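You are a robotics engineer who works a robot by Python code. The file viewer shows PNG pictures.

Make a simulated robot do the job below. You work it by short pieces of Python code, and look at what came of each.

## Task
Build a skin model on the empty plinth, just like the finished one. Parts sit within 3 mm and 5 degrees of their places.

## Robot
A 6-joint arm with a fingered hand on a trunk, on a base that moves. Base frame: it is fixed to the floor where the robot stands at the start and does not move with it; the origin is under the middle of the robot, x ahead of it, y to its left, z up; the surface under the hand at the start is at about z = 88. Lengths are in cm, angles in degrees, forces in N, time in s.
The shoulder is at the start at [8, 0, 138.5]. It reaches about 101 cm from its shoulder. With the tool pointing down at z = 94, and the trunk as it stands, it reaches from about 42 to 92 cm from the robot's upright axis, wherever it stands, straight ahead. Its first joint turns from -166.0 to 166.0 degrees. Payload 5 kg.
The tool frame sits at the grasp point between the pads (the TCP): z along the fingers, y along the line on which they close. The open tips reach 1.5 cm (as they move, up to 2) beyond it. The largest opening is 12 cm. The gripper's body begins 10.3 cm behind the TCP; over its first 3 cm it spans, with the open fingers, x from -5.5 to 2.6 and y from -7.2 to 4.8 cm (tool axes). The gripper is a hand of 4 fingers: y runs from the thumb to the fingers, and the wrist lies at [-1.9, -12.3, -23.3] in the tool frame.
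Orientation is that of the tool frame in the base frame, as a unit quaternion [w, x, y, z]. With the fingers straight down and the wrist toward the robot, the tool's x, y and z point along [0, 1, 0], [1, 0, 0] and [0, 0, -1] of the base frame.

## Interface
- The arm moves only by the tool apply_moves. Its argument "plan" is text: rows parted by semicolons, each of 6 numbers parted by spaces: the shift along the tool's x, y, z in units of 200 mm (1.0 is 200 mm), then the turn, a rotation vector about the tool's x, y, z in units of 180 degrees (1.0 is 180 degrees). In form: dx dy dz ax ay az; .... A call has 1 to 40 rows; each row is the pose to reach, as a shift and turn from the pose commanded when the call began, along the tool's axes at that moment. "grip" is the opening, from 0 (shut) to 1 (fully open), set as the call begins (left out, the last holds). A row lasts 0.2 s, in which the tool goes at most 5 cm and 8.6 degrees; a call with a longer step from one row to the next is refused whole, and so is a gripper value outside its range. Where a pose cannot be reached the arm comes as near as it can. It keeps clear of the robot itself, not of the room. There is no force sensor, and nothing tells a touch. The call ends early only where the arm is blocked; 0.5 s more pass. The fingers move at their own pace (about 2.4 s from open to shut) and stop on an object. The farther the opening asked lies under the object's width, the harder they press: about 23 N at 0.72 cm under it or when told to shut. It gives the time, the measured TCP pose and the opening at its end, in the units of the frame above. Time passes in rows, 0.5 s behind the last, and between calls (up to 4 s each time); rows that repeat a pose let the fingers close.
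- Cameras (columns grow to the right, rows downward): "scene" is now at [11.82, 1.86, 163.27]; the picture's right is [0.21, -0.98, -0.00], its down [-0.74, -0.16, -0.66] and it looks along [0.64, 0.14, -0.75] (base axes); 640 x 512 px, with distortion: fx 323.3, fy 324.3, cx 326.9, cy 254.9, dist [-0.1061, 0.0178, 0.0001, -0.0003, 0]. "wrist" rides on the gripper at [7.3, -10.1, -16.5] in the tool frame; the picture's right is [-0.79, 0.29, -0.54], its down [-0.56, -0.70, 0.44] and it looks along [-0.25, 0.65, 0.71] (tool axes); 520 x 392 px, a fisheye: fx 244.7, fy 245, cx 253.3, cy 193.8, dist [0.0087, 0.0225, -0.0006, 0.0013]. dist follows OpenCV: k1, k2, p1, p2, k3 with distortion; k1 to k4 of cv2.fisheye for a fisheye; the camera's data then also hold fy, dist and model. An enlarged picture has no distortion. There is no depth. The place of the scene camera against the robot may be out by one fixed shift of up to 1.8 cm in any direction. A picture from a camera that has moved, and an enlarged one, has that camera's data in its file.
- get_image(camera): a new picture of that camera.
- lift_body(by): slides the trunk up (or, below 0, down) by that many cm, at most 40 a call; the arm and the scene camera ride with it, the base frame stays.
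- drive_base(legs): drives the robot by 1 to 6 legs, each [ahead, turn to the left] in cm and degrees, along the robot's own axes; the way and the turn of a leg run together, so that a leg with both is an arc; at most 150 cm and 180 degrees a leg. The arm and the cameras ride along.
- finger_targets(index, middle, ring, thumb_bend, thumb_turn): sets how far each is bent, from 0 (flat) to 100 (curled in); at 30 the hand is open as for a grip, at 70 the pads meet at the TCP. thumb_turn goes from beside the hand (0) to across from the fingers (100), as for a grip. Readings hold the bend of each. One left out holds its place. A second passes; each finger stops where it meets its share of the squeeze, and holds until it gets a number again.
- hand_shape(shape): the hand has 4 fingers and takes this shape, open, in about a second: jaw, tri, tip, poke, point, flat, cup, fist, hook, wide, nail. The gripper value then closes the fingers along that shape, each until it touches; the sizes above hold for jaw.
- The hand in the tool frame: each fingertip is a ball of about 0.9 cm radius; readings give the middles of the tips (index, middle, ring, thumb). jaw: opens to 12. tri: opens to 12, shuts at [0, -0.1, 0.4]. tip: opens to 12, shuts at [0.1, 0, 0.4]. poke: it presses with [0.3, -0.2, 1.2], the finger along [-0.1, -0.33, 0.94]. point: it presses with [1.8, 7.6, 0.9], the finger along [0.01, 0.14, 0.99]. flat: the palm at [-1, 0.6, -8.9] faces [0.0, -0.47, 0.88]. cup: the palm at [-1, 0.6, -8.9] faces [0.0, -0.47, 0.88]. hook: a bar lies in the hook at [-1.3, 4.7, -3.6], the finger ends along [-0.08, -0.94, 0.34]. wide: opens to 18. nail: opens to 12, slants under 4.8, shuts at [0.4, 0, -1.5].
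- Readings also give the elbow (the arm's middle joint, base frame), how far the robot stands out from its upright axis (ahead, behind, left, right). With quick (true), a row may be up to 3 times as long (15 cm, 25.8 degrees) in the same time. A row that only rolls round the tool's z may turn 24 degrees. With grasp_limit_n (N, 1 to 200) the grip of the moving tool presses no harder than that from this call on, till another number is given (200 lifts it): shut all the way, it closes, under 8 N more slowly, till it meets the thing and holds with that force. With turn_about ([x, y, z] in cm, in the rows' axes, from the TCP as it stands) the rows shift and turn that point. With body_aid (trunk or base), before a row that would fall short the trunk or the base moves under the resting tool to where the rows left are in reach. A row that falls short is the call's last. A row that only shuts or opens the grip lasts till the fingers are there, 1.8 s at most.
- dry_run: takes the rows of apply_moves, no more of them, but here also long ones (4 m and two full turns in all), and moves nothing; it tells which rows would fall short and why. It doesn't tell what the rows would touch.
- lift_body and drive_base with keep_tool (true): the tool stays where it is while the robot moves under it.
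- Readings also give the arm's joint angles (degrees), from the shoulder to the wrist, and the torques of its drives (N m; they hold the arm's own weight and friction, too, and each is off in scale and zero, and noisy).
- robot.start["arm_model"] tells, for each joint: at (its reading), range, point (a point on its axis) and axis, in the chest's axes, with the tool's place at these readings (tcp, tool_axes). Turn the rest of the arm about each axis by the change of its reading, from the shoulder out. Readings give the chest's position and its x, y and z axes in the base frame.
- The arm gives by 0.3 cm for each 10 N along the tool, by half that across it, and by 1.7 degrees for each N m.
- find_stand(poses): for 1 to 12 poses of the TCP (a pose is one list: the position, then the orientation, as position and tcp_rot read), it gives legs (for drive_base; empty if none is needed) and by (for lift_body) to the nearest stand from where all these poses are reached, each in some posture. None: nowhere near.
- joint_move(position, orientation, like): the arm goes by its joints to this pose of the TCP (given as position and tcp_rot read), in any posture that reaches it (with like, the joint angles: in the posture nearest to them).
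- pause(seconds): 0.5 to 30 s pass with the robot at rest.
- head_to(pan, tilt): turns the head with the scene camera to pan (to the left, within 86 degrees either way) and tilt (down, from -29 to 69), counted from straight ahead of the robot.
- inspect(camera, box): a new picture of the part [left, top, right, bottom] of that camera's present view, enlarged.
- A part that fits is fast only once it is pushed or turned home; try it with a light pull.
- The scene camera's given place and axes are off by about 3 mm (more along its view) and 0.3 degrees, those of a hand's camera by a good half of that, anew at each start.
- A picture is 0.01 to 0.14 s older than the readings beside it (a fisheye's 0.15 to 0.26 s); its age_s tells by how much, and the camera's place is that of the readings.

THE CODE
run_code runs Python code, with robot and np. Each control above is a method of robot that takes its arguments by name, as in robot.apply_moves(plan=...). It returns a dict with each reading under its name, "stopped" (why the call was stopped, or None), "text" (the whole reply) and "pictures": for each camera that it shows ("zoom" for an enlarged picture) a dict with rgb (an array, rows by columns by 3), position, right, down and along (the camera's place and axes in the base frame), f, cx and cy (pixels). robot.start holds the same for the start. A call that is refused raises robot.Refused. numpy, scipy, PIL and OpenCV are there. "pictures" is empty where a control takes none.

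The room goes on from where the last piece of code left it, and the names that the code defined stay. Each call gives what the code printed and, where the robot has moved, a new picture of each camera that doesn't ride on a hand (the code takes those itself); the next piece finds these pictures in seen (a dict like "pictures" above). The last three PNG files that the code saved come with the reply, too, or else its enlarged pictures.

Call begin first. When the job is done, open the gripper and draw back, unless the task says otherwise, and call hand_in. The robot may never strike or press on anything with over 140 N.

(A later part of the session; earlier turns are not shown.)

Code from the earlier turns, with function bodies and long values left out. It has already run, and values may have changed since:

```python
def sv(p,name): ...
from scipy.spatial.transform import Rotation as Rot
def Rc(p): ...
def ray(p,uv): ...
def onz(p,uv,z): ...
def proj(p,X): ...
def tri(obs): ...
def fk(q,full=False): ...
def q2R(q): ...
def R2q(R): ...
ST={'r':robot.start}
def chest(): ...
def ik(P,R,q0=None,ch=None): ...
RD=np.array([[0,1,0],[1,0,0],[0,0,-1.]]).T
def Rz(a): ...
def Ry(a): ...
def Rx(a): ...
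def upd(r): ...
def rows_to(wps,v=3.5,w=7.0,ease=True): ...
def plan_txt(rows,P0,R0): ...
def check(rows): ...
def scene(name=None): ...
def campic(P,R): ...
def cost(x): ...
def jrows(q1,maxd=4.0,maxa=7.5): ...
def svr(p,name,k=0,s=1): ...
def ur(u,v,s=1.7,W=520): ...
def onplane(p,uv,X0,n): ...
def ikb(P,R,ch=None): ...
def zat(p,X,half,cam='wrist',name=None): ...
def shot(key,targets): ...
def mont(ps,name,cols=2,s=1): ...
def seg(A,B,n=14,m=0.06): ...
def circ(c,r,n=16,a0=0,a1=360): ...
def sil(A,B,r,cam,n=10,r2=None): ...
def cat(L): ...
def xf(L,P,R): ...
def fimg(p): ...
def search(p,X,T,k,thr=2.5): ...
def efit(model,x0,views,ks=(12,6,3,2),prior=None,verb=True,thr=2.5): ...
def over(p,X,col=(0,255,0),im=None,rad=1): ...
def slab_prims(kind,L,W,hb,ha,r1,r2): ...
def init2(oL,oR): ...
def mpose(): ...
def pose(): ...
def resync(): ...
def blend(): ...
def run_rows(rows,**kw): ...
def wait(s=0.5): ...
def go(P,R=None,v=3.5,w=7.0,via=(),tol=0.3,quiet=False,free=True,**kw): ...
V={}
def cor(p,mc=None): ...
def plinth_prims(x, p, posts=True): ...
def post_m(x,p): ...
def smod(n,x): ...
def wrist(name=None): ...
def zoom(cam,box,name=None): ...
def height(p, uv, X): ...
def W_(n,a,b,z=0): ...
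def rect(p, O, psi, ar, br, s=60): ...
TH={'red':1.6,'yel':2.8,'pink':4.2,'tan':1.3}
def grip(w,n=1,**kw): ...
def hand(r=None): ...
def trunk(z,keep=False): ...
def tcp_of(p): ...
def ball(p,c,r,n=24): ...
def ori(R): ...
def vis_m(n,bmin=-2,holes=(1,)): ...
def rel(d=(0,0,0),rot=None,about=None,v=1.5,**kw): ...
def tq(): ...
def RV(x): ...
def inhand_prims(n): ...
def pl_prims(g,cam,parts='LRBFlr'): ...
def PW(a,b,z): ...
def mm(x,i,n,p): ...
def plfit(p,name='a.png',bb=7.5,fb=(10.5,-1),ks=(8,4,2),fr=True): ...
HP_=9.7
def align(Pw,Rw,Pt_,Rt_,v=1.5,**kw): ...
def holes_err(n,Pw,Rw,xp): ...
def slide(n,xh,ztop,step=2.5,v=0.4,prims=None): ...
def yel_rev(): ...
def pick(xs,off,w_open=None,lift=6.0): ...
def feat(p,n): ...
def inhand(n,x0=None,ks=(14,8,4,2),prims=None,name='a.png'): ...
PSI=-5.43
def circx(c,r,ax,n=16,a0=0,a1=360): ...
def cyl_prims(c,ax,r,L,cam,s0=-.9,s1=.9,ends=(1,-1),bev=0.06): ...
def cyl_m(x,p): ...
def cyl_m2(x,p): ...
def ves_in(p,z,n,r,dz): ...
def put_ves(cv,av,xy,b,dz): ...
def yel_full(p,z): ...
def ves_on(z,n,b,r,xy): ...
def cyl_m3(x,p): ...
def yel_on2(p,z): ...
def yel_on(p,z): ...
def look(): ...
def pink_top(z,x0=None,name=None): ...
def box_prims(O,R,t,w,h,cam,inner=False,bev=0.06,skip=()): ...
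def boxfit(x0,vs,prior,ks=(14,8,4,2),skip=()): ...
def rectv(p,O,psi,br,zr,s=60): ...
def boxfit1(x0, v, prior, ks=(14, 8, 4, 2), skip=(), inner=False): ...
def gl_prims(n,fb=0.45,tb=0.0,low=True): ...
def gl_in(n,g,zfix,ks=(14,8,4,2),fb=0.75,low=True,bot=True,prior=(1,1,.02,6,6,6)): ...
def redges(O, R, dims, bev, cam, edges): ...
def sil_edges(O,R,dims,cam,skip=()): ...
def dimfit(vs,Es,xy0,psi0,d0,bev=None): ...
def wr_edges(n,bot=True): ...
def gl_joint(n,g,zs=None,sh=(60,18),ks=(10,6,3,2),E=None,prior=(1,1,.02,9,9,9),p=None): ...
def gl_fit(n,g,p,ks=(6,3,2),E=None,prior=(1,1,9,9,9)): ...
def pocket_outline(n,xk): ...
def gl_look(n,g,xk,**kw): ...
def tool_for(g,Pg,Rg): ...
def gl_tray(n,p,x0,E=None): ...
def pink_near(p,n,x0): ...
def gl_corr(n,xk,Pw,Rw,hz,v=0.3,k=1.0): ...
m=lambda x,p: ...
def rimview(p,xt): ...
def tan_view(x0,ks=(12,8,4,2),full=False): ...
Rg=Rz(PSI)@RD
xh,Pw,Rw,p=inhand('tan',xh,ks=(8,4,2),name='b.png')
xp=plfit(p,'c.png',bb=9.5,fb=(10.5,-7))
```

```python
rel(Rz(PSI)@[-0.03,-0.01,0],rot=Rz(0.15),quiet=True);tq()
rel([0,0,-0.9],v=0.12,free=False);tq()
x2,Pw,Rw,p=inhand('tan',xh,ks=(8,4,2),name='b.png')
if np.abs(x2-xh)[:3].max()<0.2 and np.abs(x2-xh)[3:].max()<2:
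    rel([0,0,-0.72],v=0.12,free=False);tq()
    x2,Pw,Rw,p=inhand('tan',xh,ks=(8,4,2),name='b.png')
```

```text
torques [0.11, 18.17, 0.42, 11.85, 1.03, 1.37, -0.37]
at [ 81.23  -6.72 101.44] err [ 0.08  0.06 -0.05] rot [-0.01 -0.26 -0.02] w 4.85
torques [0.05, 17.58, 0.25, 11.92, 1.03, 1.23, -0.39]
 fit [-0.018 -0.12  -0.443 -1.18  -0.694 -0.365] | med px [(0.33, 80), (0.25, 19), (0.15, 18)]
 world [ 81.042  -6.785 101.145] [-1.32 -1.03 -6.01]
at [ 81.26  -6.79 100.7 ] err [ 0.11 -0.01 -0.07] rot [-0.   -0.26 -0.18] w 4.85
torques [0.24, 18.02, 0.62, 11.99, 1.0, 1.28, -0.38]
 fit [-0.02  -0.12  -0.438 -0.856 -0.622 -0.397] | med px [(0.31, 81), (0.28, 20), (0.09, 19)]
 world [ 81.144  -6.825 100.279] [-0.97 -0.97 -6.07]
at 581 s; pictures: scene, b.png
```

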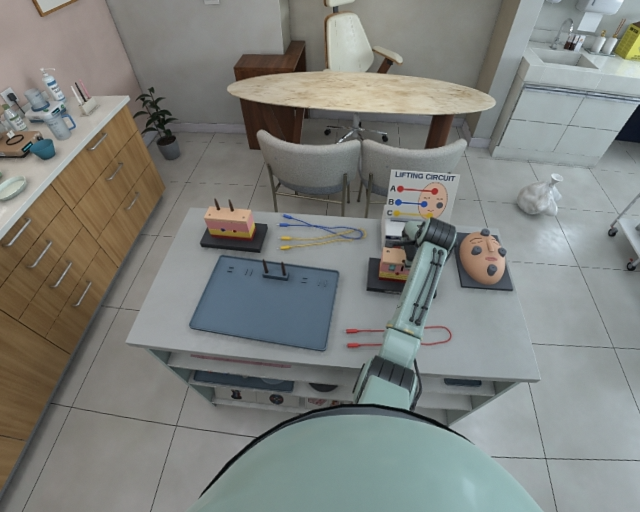

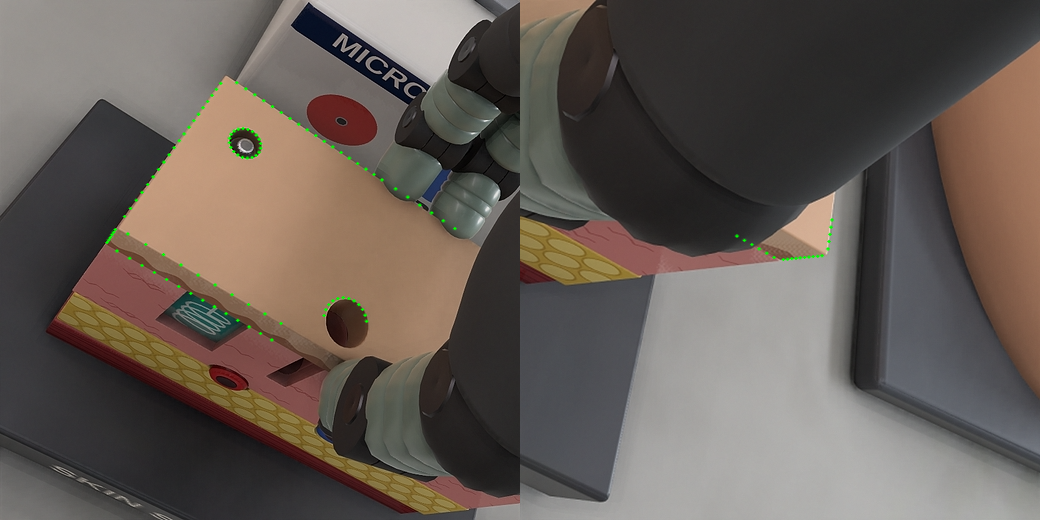

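```python
rel([0,0,-0.05],v=0.1,free=False,quiet=True);grip(7.2);rel([0,0,4.0],v=0.8)
go(PW(-5,-8,14.5),Rz(PSI)@RD)
p=wrist();ST3=zat(p,PW(0,0,8),80)
def tan_top(z):
    P=slab_prims('tan',15,5.6,6,1.2,.46,.36)+[circ((-1.85,1.2,0),.65),circ((-1.85,-3.8,0),.65)]
    m=lambda x,p:xf(P,x[:3],Rz(x[3]));x=efit(m,np.r_[PW(0,0,9.8),PSI-.3],[z],ks=(8,4,2));return x,m(x,0)[0]
xn,Xn=tan_top(ST3)
TGH={'h1':([80.6,37.5,93],45),'h2':([79.9,31.5,93],45)}
go([72,26,104],Rz(0)@RD,via=[([72,5,105],Rz(0)@RD)]);shot('H1',TGH)
go([83,24,104],Rz(70)@RD);shot('H2',TGH)
sv(ST3,'a.png');mont([V[k][n] for k in ('H1','H2') for n in ('h1','h2')],'b.png')
```

```text
at [ 81.21  -6.76 104.7 ] err [ 0.06  0.02 -0.02] rot [-0.   -0.26 -0.18] w 7.18
at [ 75.48 -14.41 105.  ] err [ 0.09 -0.08 -0.07] rot [-0.32  0.18  0.16] w 7.18
 fit [ 81.156  -6.808 100.491  -5.447] | med px [(0.12, 127)]
at [ 72.01  25.98 104.17] err [ 0.01 -0.02  0.17] rot [0. 0. 0.] w 7.18
at [ 82.99  24.2  104.12] err [-0.01  0.2   0.12] rot [-0.11  0.02  0.08] w 7.18
at 595 s; pictures: scene, a.png, b.png
```

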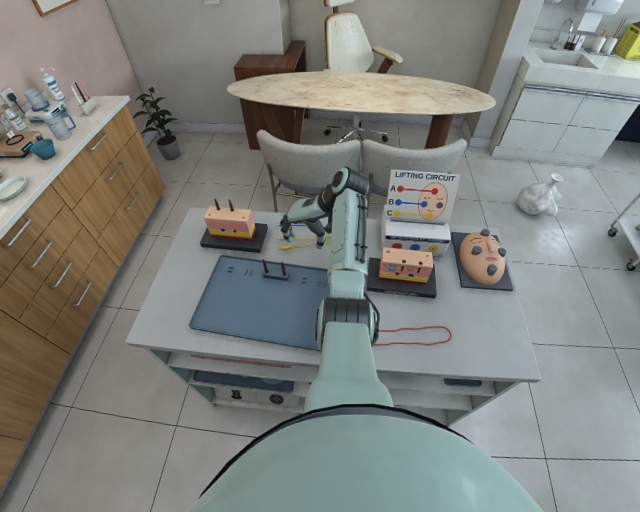

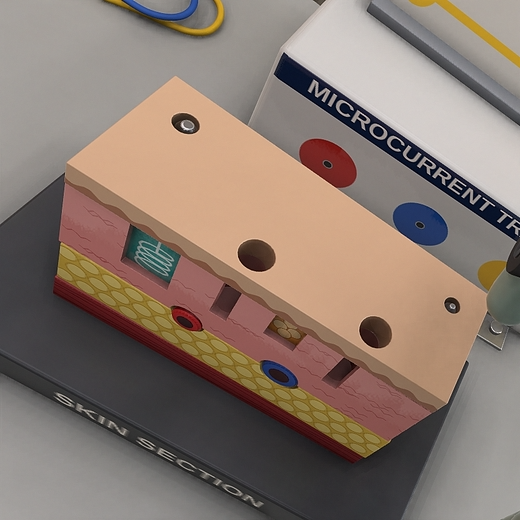

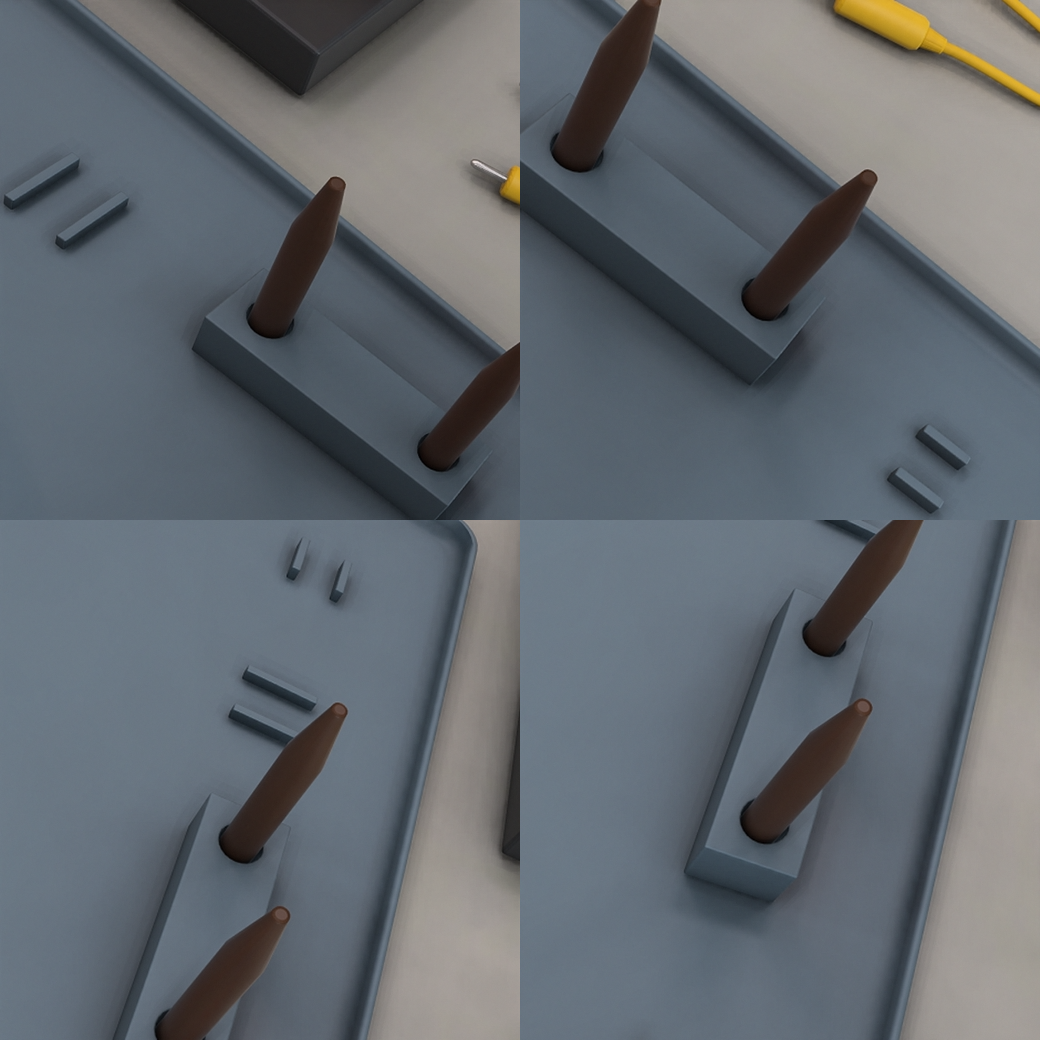

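```python
T1=tri([(V['H1']['h1'],(338,184)),(V['H2']['h1'],(340,190))]);T2=tri([(V['H1']['h2'],(350,177)),(V['H2']['h2'],(344,187))]);print(T1,T2)
print('holder hole',tri([(V['H1']['h1'],(270,319)),(V['H2']['h1'],(241,323))]),tri([(V['H1']['h2'],(245,299)),(V['H2']['h2'],(244,301))]))
def hair_prims(T,ax,r,cam,s0=2.5,s1=5.8,cone=True,rt=.19,lc=2.2):
    P=sil(T-ax*s1,T-ax*s0,r,cam,12)
    if cone: P+=sil(T-ax*(lc-.2),T-ax*.25,r-(r-rt)*.2/lc,cam,7,r2=rt+(r-rt)*.25/lc)
    return P
ims=[]
for n,T_ in (('h1',T1[0]),('h2',T2[0])):
    vs=[V[k][n] for k in ('H1','H2')]
    def m(x,p):
        ax=np.r_[x[3:5],1];ax/=np.linalg.norm(ax);return cat(hair_prims(x[:3],ax,x[5],p['position'],rt=x[6],lc=x[7])+[circ(x[:3],x[6],6,-30,120) if p is vs[0] else circ(x[:3],x[6],6,0,150)])
    x=efit(m,np.r_[T_,0,0,.55,.19,2.2],vs,ks=(8,4,2),prior=[1,1,1,.1,.1,.1,.1,1]);ims+=[over(v,m(x,v)[0]) for v in vs]
    if n=='h1':XH1=x
    else:XH2=x
mont(ims,'a.png',4,0.65)
```

```text
(array([80.731, 37.362, 96.98 ]), [0.05, 0.05]) (array([80.034, 31.357, 96.98 ]), [0.054, 0.054])
holder hole (array([80.734, 37.405, 90.092]), [0.062, 0.062]) (array([80.002, 31.381, 90.091]), [0.07, 0.07])
 fit [80.701 37.42  96.87   0.003 -0.001  0.533  0.209  2.172] | med px [(0.12, 41), (0.11, 44)]
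 fit [79.996 31.418 96.841  0.001 -0.003  0.532  0.198  2.18 ] | med px [(0.18, 40), (0.18, 44)]
at 595 s; pictures: a.png
```

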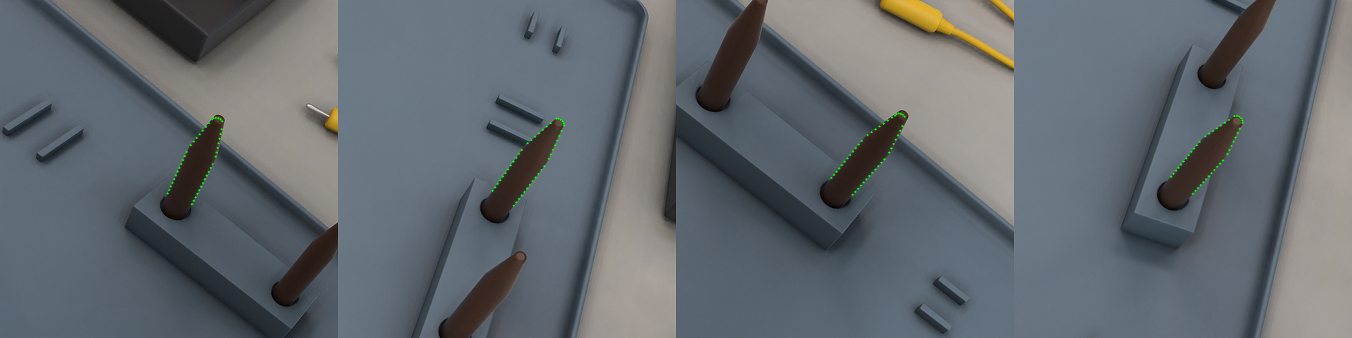

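```python
upd(robot.hand_shape(shape='tip'));grip(2.6);hand()
def hair_pick(T0):
    Rg=Rz(PSI)@RD;T0=np.array(T0,float)
    go(T0+[0,0,2.6],Rg,via=[(T0+[-1,-1,6.5],Rg)],v=2)
    p=wrist();z=zat(p,T0-[0,0,3],48)
    m=lambda x,p:cat(sil(np.r_[x,T0[2]-6.3],np.r_[x,T0[2]-2.6],.54,p['position'],14)+[circ(np.r_[x,90.09],.65,10,100,290)])
    x=efit(m,T0[:2],[z],ks=(10,6,3,2));im0=over(z,m(x,z)[0])
    Pt,Rt=tcp_of(p);x=0.5*(x+T0[:2]);tgt=np.r_[x,T0[2]-3.0]-Rt@[0.1,-0.05,0.42];d=tgt-Pt;print(d)
    rel(d*[1,1,0],quiet=True);rel([0,0,d[2]],v=0.8,free=False)
    p0=wrist();z0=zat(p0,T0-[0,0,3.5],52);Pt,Rt=tcp_of(p0);Rb=Rt@RD.T;h0=Rb.T@(np.r_[x,T0[2]]-Pt);print('tip in tool',h0)
    grip(0,n=4,grasp_limit_n=10);hand()
    z1=zat(wrist(),T0-[0,0,3.5],52)
    rel([0,0,2.2],v=0.3,free=False);rel([0,0,1.5],v=0.6);hand()
    p=wrist();z2=zat(p,pose()[0]-[0,0,1.5],52)
    mont([im0,z0,z1,z2],'a.png',2,0.9);return h0
h0=hair_pick([80.02,31.38,96.96])
```

```text
tip w 2.55 tips [[0.14, 2.23, 0.43], [-1.25, -0.32, -5.69], [-3.33, -0.85, -6.63], [-0.05, -2.28, 0.39]] bend [61.0, 93.0, 95.0, 62.0, 100.0]
at [79.97 31.33 99.47] err [-0.05 -0.05 -0.09] rot [ 0.16 -0.01  0.  ] w 2.52
 fit [79.956 31.241] | med px [(0.25, 37)]
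[ 0.064 -0.259 -5.19 ]
at [80.03 31.05 94.36] err [-0.04 -0.06  0.01] rot [ 0.1 -0.   0. ] w 2.52
tip in tool [0.126 0.197 2.45 ]
tip w 0.7 tips [[0.19, 1.22, 0.45], [-1.13, -0.37, -6.98], [-3.28, -0.59, -7.76], [0.01, -1.2, 0.39]] bend [67.0, 100.0, 100.0, 69.0, 100.0]
at [80.   31.05 96.63] err [-0.07 -0.06  0.08] rot [ 0.1 -0.   0. ] w 0.7
at [79.96 31.13 98.06] err [-0.11  0.02  0.01] rot [ 0.1 -0.   0. ] w 0.7
tip w 0.7 tips [[0.19, 1.22, 0.45], [-1.13, -0.37, -6.98], [-3.28, -0.59, -7.76], [0.01, -1.2, 0.39]] bend [67.0, 100.0, 100.0, 69.0, 100.0]
at 613 s; pictures: scene, a.png
```

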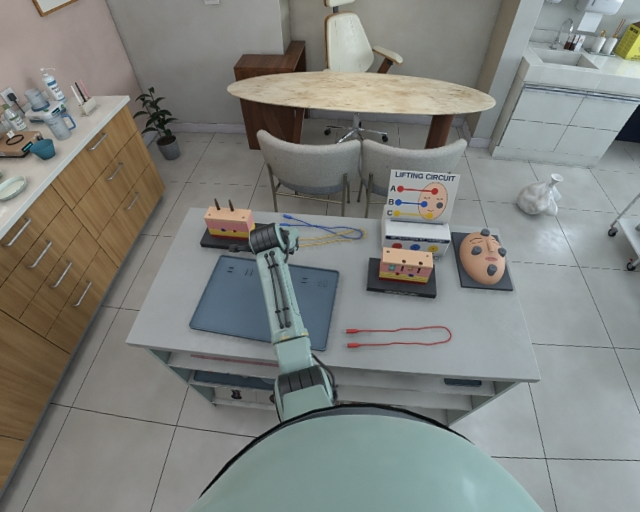

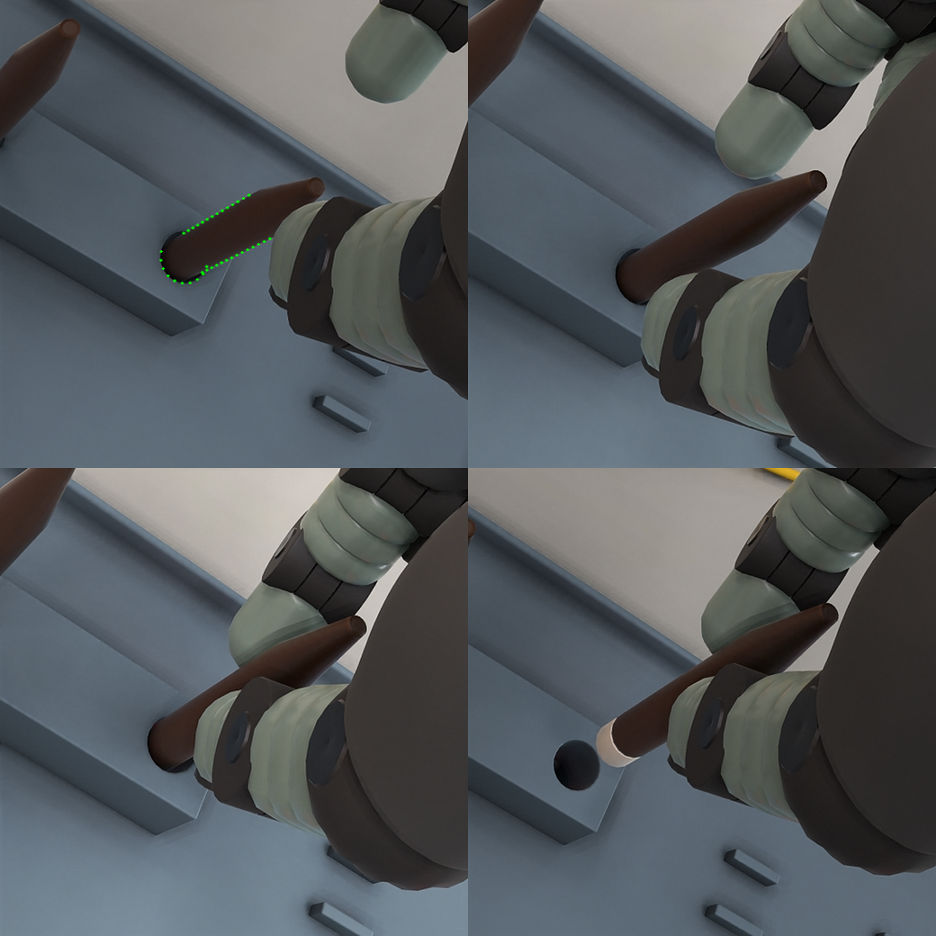

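```python
rel([-2,-3,6],v=1.5,quiet=True)
go([75,14,104],Rz(80)@RD,v=2,w=6)
p=wrist();Pt,Rt=tcp_of(p);Rb=Rt@RD.T
sc=scene();zs=zat(sc,Pt+[0,-1.1,-1.5],24,'scene');zw=zat(p,Pt-[0,0,1],48)
SO=Rc(zs)[:,:2]@[1.134,.447]
X_=Pt+np.array([h0-[0,0,s] for s in (0,2.2,4,6,7,8,8.6)])@Rb.T
mont([over(zw,X_),over(zs,X_+SO)],'a.png')
```

```text
at [ 75.08  13.91 104.05] err [ 0.08 -0.09  0.05] rot [ 0.01  0.11 -0.1 ] w 0.7
at 619 s; pictures: scene, a.png
```

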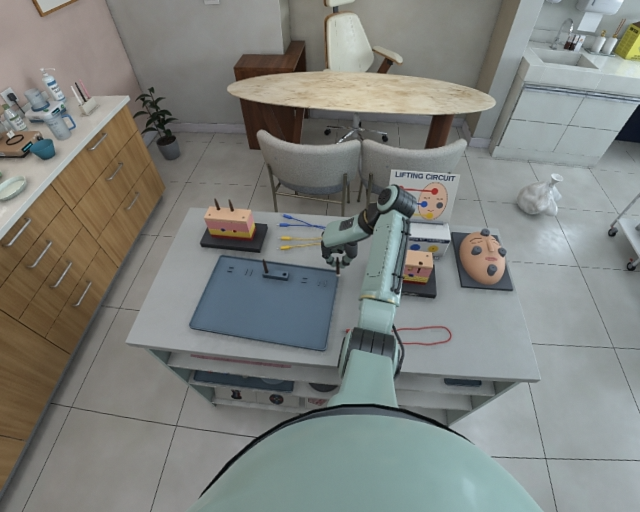

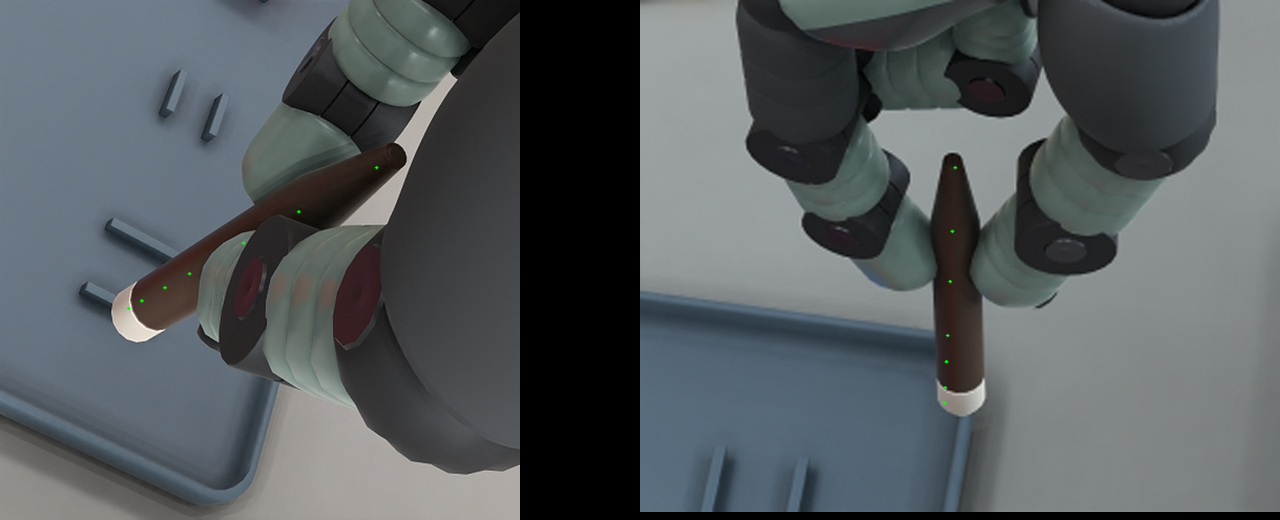

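```python
def arc(c,ax,r,cam,near,span=60,n=9):
    v=cam-c;v=v-(v@ax)*ax;v/=np.linalg.norm(v);v=v if near else -v;u=np.cross(ax,v);a=np.radians(np.linspace(-span,span,n))[:,None]
    return c+r*(np.cos(a)*v+np.sin(a)*u),-np.sin(a)*v+np.cos(a)*u
HG=[7.8,8.45,.545]
def hair_m(T,ax,G,p,kind,low=True):
    cam=np.array(p['position']);sb,sl,r=G;rt=.2;lc=2.18
    P=sil(T-ax*1.5,T-ax*.25,rt+(r-rt)*1.5/lc,cam,6,r2=rt+(r-rt)*.25/lc)+[arc(T,ax,rt,cam,False,70,6)]
    if kind=='w':
        a,b=sil(T-ax*(7.6 if low else 5.5),T-ax*2.4,r,cam,16);up=a if proj(p,a[0])[:,1].mean()<proj(p,b[0])[:,1].mean() else b
        P+=[up]
        if low:
            a,b=sil(T-ax*7.7,T-ax*6.9,r,cam,5);P+=[b if proj(p,a[0])[:,1].mean()<proj(p,b[0])[:,1].mean() else a]
    else: P+=sil(T-ax*7.6,T-ax*5.0,r,cam,10)
    if low: P+=[arc(T-ax*sb,ax,r,cam,True),arc(T-ax*sl,ax,r,cam,True)]
    return cat(P)
def hair_joint(h,p,zs,free=True):
    Pt,Rt=tcp_of(p);Rb=Rt@RD.T;zw=zat(p,Pt-[0,0,1],48);C=Rc(zs)[:,:2]
    def m(x,q):
        ax=Rb@np.r_[x[3:5],1];ax/=np.linalg.norm(ax)
        return hair_m(Pt+Rb@x[:3]+(C@x[8:10] if q is zs else 0),ax,x[5:8],q,'s' if q is zs else 'w')
    x=efit(m,np.r_[h,HG,1.134,.447],[zw,zs],ks=(16,10,6,3,2),prior=[1,1,.3,1,1,1,1,.05,.1,.1] if free else [1,1,.3,1,1,.01,.01,.01,.1,.1])
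    mont([over(v,m(x,v)[0]) for v in (zw,zs)],'a.png');return x
x=hair_joint(np.r_[.2,.05,2.65,.06,-.02],p,zs)
print('pinch pt',x[:3]-np.r_[x[3:5],1]*(x[2]+.42))
```

```text
fit [ 0.195  0.169  2.878  0.054 -0.011  8.299  8.299  0.516  1.131  0.601] | med px [(0.23, 56), (0.31, 56)]
pinch pt [ 0.017  0.204 -0.42 ]
at 619 s; pictures: a.png
```

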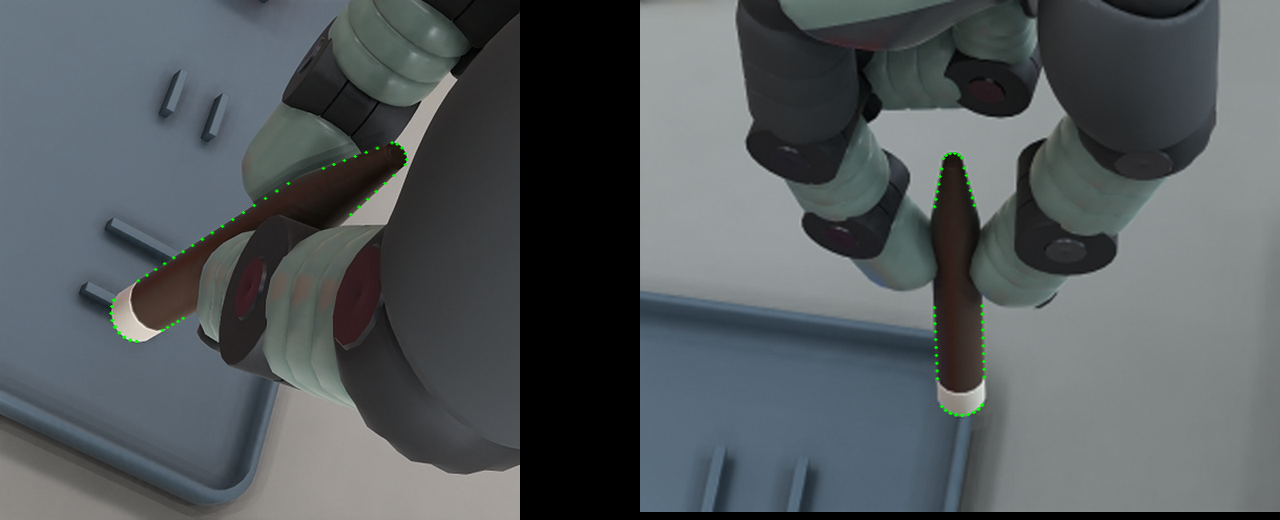

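```python
HG=[7.45,8.3,.525]
def hair_joint(h,p,zs,free=True):
    Pt,Rt=tcp_of(p);Rb=Rt@RD.T;zw=zat(p,Pt-[0,0,1],48);C=Rc(zs)[:,:2]
    def un(x): return np.r_[x[:2],h[2],x[2:4]],(x[6:9] if free else HG)
    def m(x,q):
        hh,G=un(x);ax=Rb@np.r_[hh[3:5],1];ax/=np.linalg.norm(ax)
        return hair_m(Pt+Rb@hh[:3]+(C@x[4:6] if q is zs else 0),ax,G,q,'s' if q is zs else 'w')
    x=efit(m,np.r_[h[:2],h[3:5],1.134,.5,HG],[zw,zs],ks=(10,6,3,2),prior=[1,1,1,1,1,1,1,1,1])
    mont([over(v,m(x,v)[0]) for v in (zw,zs)],'b.png');return un(x)
h,HG=hair_joint(np.r_[.26,.125,2.78,.054,-.011],p,zs);HG=list(HG)
HH=[np.array([-1.85,1.2,0]),np.array([-1.85,-3.8,0])]
def hair_fit(h,p,low=True,ks=(6,3,2)):
    Pt,Rt=tcp_of(p);Rb=Rt@RD.T;zw=zat(p,Pt-[0,0,2],48)
    def un(x): return np.r_[x[:2],h[2],x[2:4]]
    def geo(hh): ax=Rb@np.r_[hh[3:5],1];return Pt+Rb@hh[:3],ax/np.linalg.norm(ax)
    m=lambda x,q:hair_m(*geo(un(x)),HG,q,'w',low)
    x=efit(m,np.r_[h[:2],h[3:5]],[zw],ks=ks,prior=[.1,.1,.02,.02]);hh=un(x)
    return hh,*geo(hh),zw,m(x,zw)[0]
def tan_near(p,x0,k):
    W,L=5.6,15
    P=[seg((-W/2,L/2,0),(W/2,L/2,0),22),seg((W/2,L/2,0),(W/2,3.5,0),14),seg((-W/2,L/2,0),(-W/2,2.5,0),14),circ((1.2,6,0),.46,20)]
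    P+=[circ(HH[k],.65,12,70,230)] if k==0 else [circ(HH[k],.65,12,70,230),seg((-W/2,0,0),(-W/2,-2.5,0),8)]
    z=zat(p,x0[:3]+Rz(x0[3])@[0,3 if k==0 else 1.5,0],70 if k==0 else 80)
    m=lambda x,p:xf(P,x[:3],Rz(x[3]));x=efit(m,x0,[z],ks=(8,4,2),prior=[1,1,.3,.5]);return x,z,m(x,z)[0]
LH=8.6
def hair_look(h,xn,k,low=True):
    p=wrist();h,T,ax,zw,Xh=hair_fit(h,p,low);xn,zn,Xn=tan_near(p,xn,k);R=Rz(xn[3])
    bot=R.T@(T-ax*LH-xn[:3])-HH[k];print('bottom rel hole',bot,'lean',np.degrees(R.T@ax)[:2].round(2))
    mont([over(zn,Xn),over(zw,xf([circ(HH[k],.65,20)],xn[:3],R)[0],(255,255,0),over(zw,Xh))],'a.png');return h,xn,T,ax,bot
def hair_tool(h,B,psi):
    a=np.r_[h[3:5],1];a/=np.linalg.norm(a);v=np.cross(a,[0,0,1]);Rb=Rz(psi)@Rot.from_rotvec(v/np.linalg.norm(v)*np.arcsin(np.linalg.norm(v))).as_matrix()
    return B+[0,0,LH]-Rb@h[:3],Rb@RD
XN=np.array([81.15,-6.84,100.42,-5.5])
P_,R_=hair_tool(h,XN[:3]+Rz(XN[3])@HH[0]+[0,0,1.2],PSI)
go(P_,R_,via=[([76,7,109],Rz(25)@RD),(P_+[0,0,1.5],R_)],v=2,w=6)
h,xn,T,ax,bot=hair_look(h,XN,0)
```

```text
fit [ 0.261  0.122  0.055 -0.012  1.184  0.566  7.497  8.331  0.518] | med px [(0.29, 56), (0.32, 56)]
at [ 79.31  -5.59 107.4 ] err [ 0.01  0.02 -0.03] rot [-0.08 -0.04  0.08] w 0.7
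 fit [ 0.278  0.111  0.058 -0.007] | med px [(0.26, 57)]
 fit [ 81.081  -6.824 100.277  -5.335] | med px [(0.09, 82)]
bottom rel hole [ 0.006 -0.     1.333] lean [0.27 0.29]
at 625 s; pictures: scene, b.png, a.png
```

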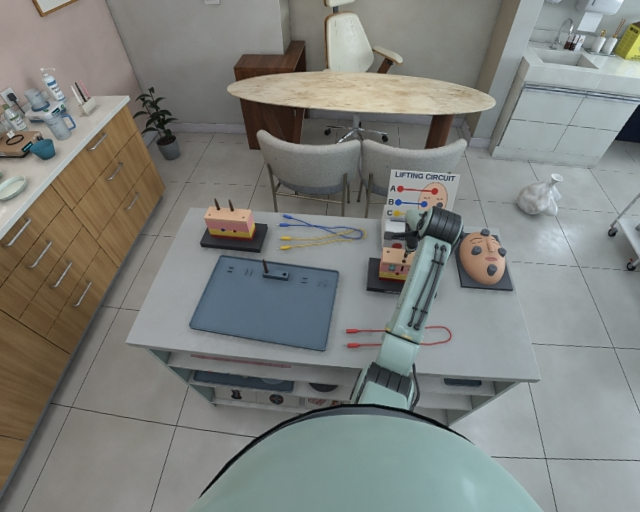

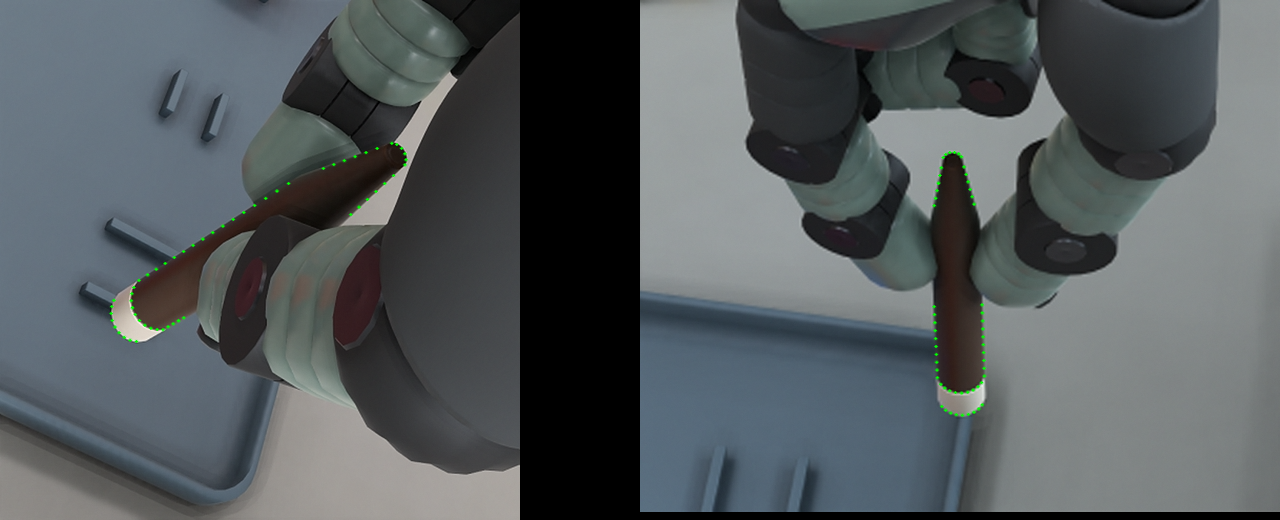

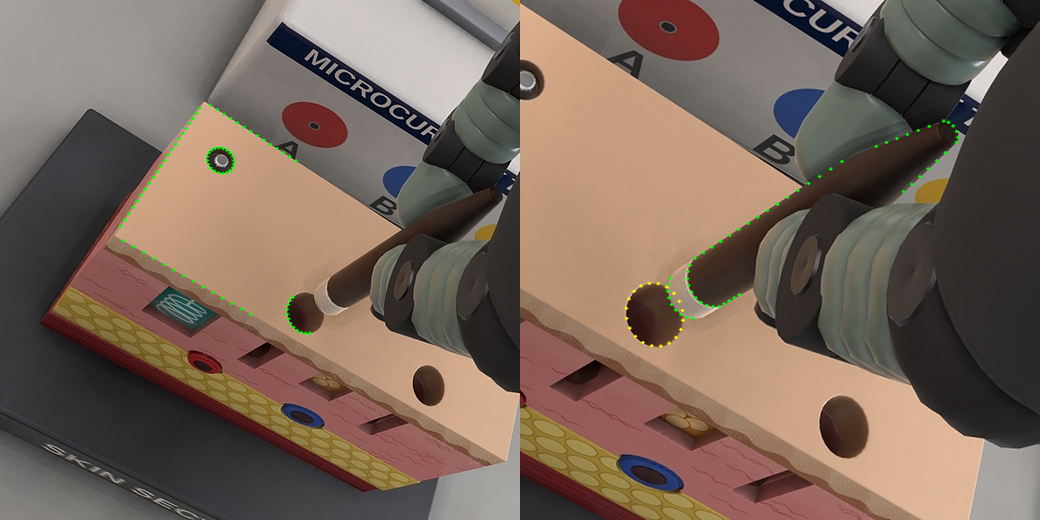

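```python
def hair_insert(h,xn,k,bot,off=(0,0)):
    rel(Rz(xn[3])@[off[0]-bot[0],off[1]-bot[1],0.4-bot[2]],v=0.4)
    h,xn,T,ax,bot=hair_look(h,xn,k)
    rel(Rz(xn[3])@[off[0]-bot[0],off[1]-bot[1],0],v=0.3,quiet=True);tq();zc=bot[2];t0=ST['r']['joint torques'][3]
    for zt in (-0.5,-1.1,-1.7,-2.5,-3.3):
        rel([0,0,zt-zc],v=0.12,free=False);zc=zt;tq()
        h1,xn,T,ax,bot=hair_look(h,xn,k,low=False)
        if np.abs(h1[:2]-h[:2]).max()>0.12 or ST['r']['joint torques'][3]<t0-1.6: print('CHECK');return False,h,xn
    return True,h,xn
ok,h,xn=hair_insert(h,xn,0,bot);print(ok)
```

```text
at [ 79.32  -5.48 106.51] err [0.02 0.13 0.02] rot [0.02 0.21 0.22] w 0.7
 fit [ 0.287  0.107  0.059 -0.008] | med px [(0.2, 57)]
 fit [ 81.079  -6.791 100.343  -5.294] | med px [(0.1, 82)]
bottom rel hole [0.01  0.066 0.433] lean [0.36 0.3 ]
torques [0.38, 16.27, -0.18, 10.98, 0.96, 1.33, -0.44]
at [ 79.33  -5.64 105.71] err [0.04 0.02 0.13] rot [0.01 0.13 0.14] w 0.7
torques [0.15, 16.34, 0.03, 11.65, 0.91, 1.28, -0.43]
 fit [ 0.303  0.125  0.061 -0.011] | med px [(0.12, 34)]
 fit [ 81.119  -6.798 100.349  -5.342] | med px [(0.08, 82)]
bottom rel hole [ 0.065 -0.035 -0.471] lean [0.46 0.12]
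at [ 79.29  -5.72 105.02] err [-0.   -0.06  0.04] rot [0.1  0.21 0.14] w 0.7
torques [0.41, 16.26, 0.42, 10.78, 0.96, 1.28, -0.5]
 fit [ 0.285  0.117  0.058 -0.015] | med px [(0.11, 34)]
 fit [ 81.076  -6.879 100.32   -5.414] | med px [(0.12, 82)]
bottom rel hole [ 0.017 -0.046 -1.133] lean [ 0.19 -0.13]
at [ 79.34  -5.67 104.35] err [ 0.05 -0.01 -0.03] rot [0.1  0.21 0.14] w 0.7
torques [0.52, 16.08, 0.18, 11.1, 1.01, 1.22, -0.44]
 fit [ 0.304  0.082  0.057 -0.013] | med px [(0.24, 34)]
 fit [ 81.099  -6.858 100.371  -5.425] | med px [(0.1, 82)]
bottom rel hole [ 0.083 -0.027 -1.684] lean [ 0.27 -0.02]
at [ 79.38  -5.73 103.66] err [ 0.09 -0.07  0.08] rot [0.01 0.13 0.14] w 0.7
torques [-0.02, 16.73, 0.13, 10.89, 1.05, 1.32, -0.41]
 fit [ 0.319  0.069  0.058 -0.013] | med px [(0.13, 34)]
 fit [ 80.98   -7.063 100.347  -5.336] | med px [(0.12, 82)]
bottom rel hole [ 0.114 -0.059 -2.463] lean [0.3  0.03]
at [ 79.29  -5.65 102.76] err [-0.    0.01 -0.02] rot [0.09 0.05 0.31] w 0.7
torques [0.34, 15.7, 0.64, 11.53, 1.1, 1.2, -0.43]
 fit [ 0.295  0.094  0.059 -0.011] | med px [(0.17, 33)]
 fit [ 80.121  -6.742 101.679  -5.302] | med px [(0.19, 55)]
bottom rel hole [ 1.123 -0.068 -4.592] lean [0.33 0.06]
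True
at 638 s; pictures: scene, a.png
```

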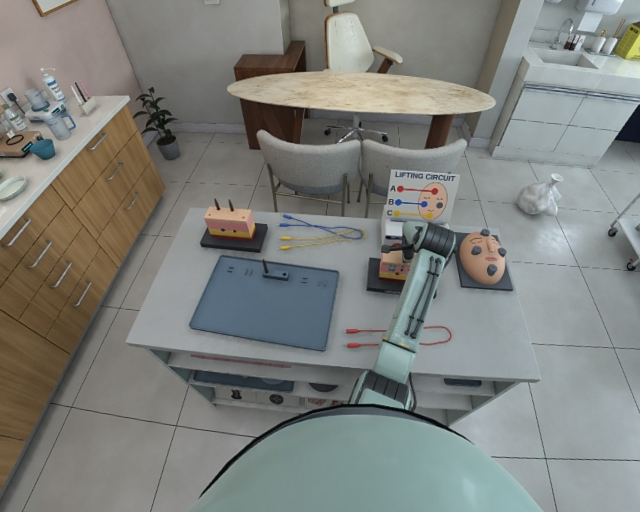

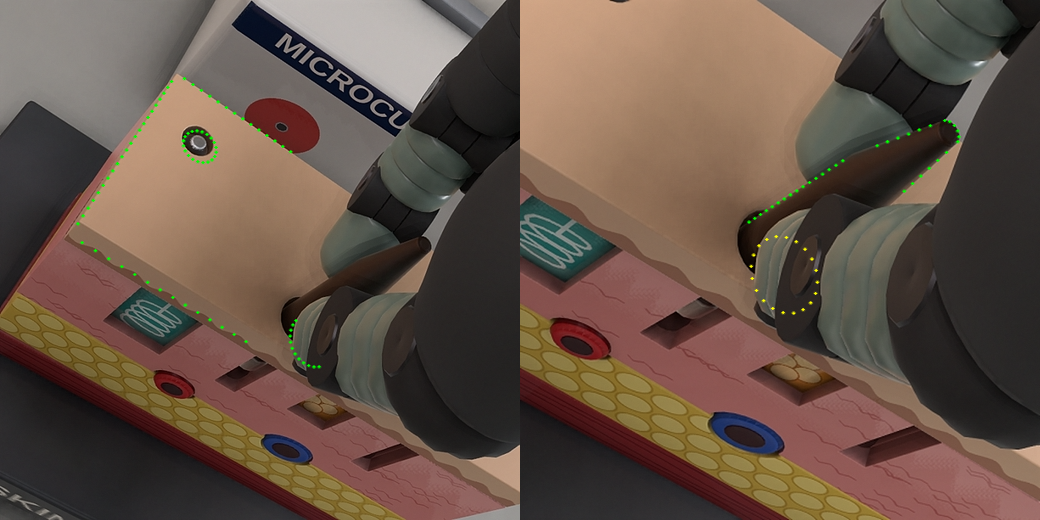

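```python
rel([0,0,-0.4],v=0.1,free=False);tq()
grip(2.6);hand()
rel([0,0,6.0],v=0.8)
go(PW(-7,-3,18),Rz(PSI)@RD)
p=wrist();zat(p,PW(-1.85,1.2,10),60,name='b.png')
go([76,25,106],Rz(PSI)@RD)
h0=hair_pick([80.72,37.40,96.96])
```

```text
at [ 79.29  -5.65 102.4 ] err [-0.    0.01  0.02] rot [0.01 0.13 0.14] w 0.7
torques [0.02, 16.0, 0.01, 11.23, 0.96, 1.26, -0.42]
tip w 2.57 tips [[0.13, 2.22, 0.56], [-1.1, -0.45, -5.58], [-3.28, -0.9, -6.49], [0.03, -2.33, 0.41]] bend [60.0, 93.0, 95.0, 62.0, 100.0]
at [ 79.27  -5.73 108.33] err [-0.02 -0.07 -0.05] rot [0.01 0.14 0.23] w 2.57
at [ 73.85  -9.12 108.58] err [-0.02  0.04  0.01] rot [0.08 0.08 0.16] w 2.58
at [ 76.    24.99 105.87] err [ 0.   -0.01 -0.13] rot [0.17 0.15 0.16] w 2.58
at [80.78 37.43 99.61] err [0.06 0.03 0.05] rot [0.17 0.15 0.16] w 2.58
 fit [80.539 37.192] | med px [(0.37, 36)]
[-0.045 -0.27  -5.121]
at [80.73 37.08 94.54] err [ 0.02 -0.04  0.08] rot [0.11 0.1  0.1 ] w 2.58
tip in tool [-0.222  0.07   2.339]
tip w 0.7 tips [[0.19, 1.18, 0.5], [-1.03, -0.26, -6.85], [-3.34, -0.47, -7.7], [0.0, -1.22, 0.32]] bend [68.0, 100.0, 100.0, 68.0, 100.0]
at [80.63 37.01 96.72] err [-0.08 -0.11  0.06] rot [0.11 0.1  0.1 ] w 0.76
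at [80.77 37.12 98.09] err [ 0.06  0.   -0.07] rot [0.11 0.1  0.1 ] w 0.76
tip w 0.76 tips [[0.19, 1.18, 0.5], [-1.1, -0.31, -7.02], [-3.34, -0.47, -7.7], [0.22, -1.2, 0.33]] bend [68.0, 100.0, 100.0, 68.0, 100.0]
at 663 s; pictures: scene, b.png, a.png
```

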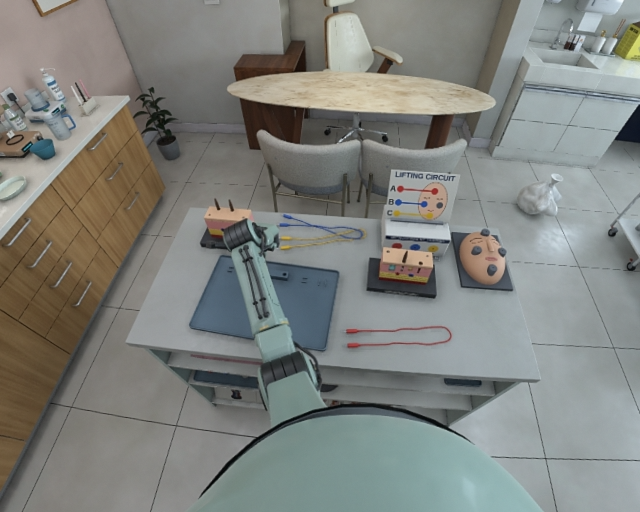

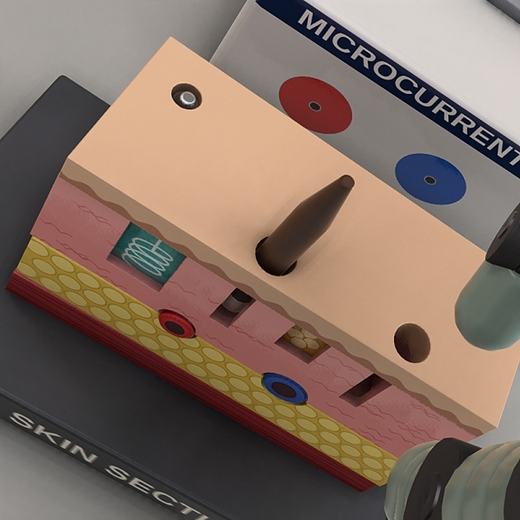

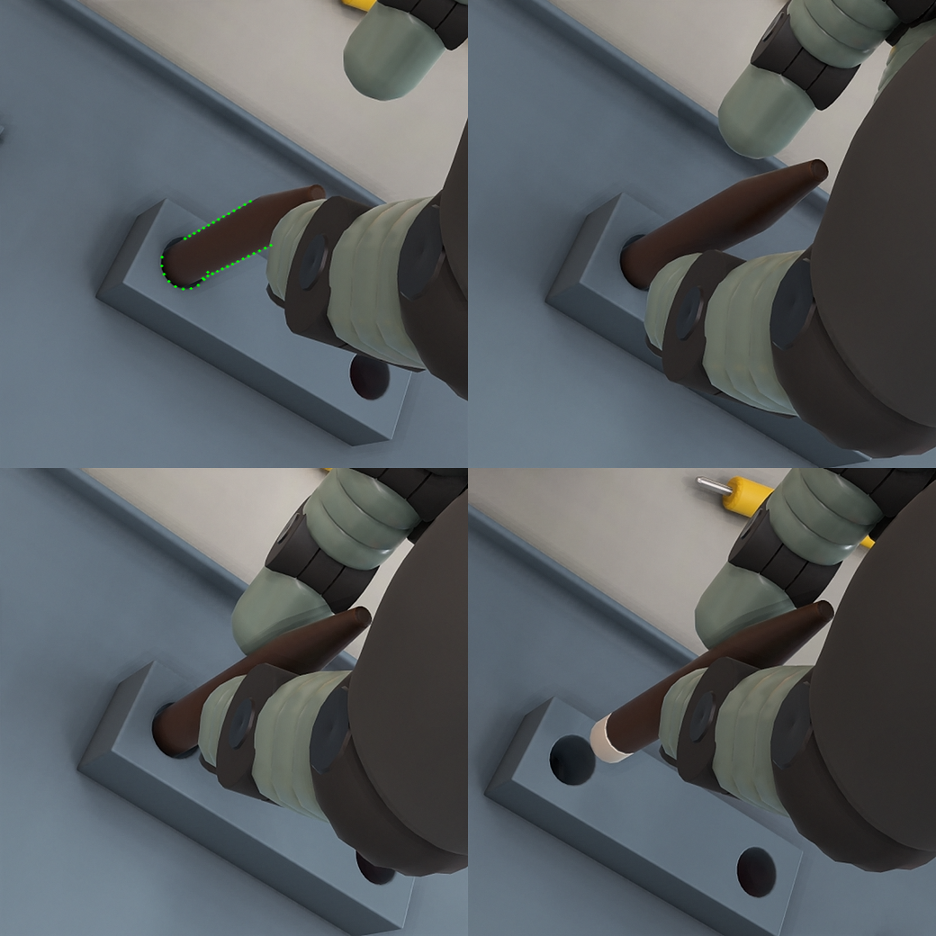

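```python
rel([-2,-3,6],v=1.5,quiet=True)
go([75,14,104],Rz(80)@RD,v=2,w=6)
p=wrist();Pt,Rt=tcp_of(p);sc=scene();zs=zat(sc,Pt+[0,-1.1,-1.5],24,'scene')
h,_=hair_joint(np.r_[.22,.15,2.82,.054,-.011],p,zs,free=False);print('pinch pt',h[:3]-np.r_[h[3:5],1]*(h[2]+.42))
def tan_near(p,x0,k):
    W,L=5.6,15
    P=[seg((-W/2,L/2,0),(W/2,L/2,0),22),seg((W/2,L/2,0),(W/2,2.5,0),14),seg((-W/2,L/2,0),(-W/2,-2,0),22),circ((1.2,6,0),.46,20)]
    if tcp_of(p)[0][2]>105.3: P+=[circ(HH[k],.65,12,70,230)]
    z=zat(p,x0[:3]+Rz(x0[3])@[0,2,0],85)
    m=lambda x,p:xf(P,x[:3],Rz(x[3]));x=efit(m,XN,[z],ks=(8,4,2),prior=[1,1,.3,.5]);return x,z,m(x,z)[0]
XN=np.array([81.09,-6.84,100.34,-5.35])
P_,R_=hair_tool(h,XN[:3]+Rz(XN[3])@HH[1]+[0,0,1.2],PSI)
go(P_,R_,via=[([72,5,108],Rz(25)@RD),(P_+[-6,0.5,1.0],R_),(P_+[0,0,1.0],R_)],v=2,w=6)
h,xn,T,ax,bot=hair_look(h,XN,1)
```

```text
at [ 74.93  13.87 104.15] err [-0.07 -0.13  0.15] rot [-0.23  0.02 -0.21] w 0.76
 fit [ 0.134  0.056  0.056 -0.012  1.124  0.623  7.497  8.331  0.518] | med px [(0.26, 57), (0.31, 56)]
pinch pt [-0.048  0.095 -0.42 ]
at [ 78.85 -10.49 107.26] err [-0.06  0.05 -0.06] rot [-0.22 -0.14  0.07] w 0.76
 fit [ 0.149  0.04   0.058 -0.009] | med px [(0.18, 57)]
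 fit [ 81.063  -6.761 100.315  -5.361] | med px [(0.07, 90)]
bottom rel hole [-0.091 -0.012  1.231] lean [-0.06  0.26]
at 675 s; pictures: scene, b.png, a.png
```

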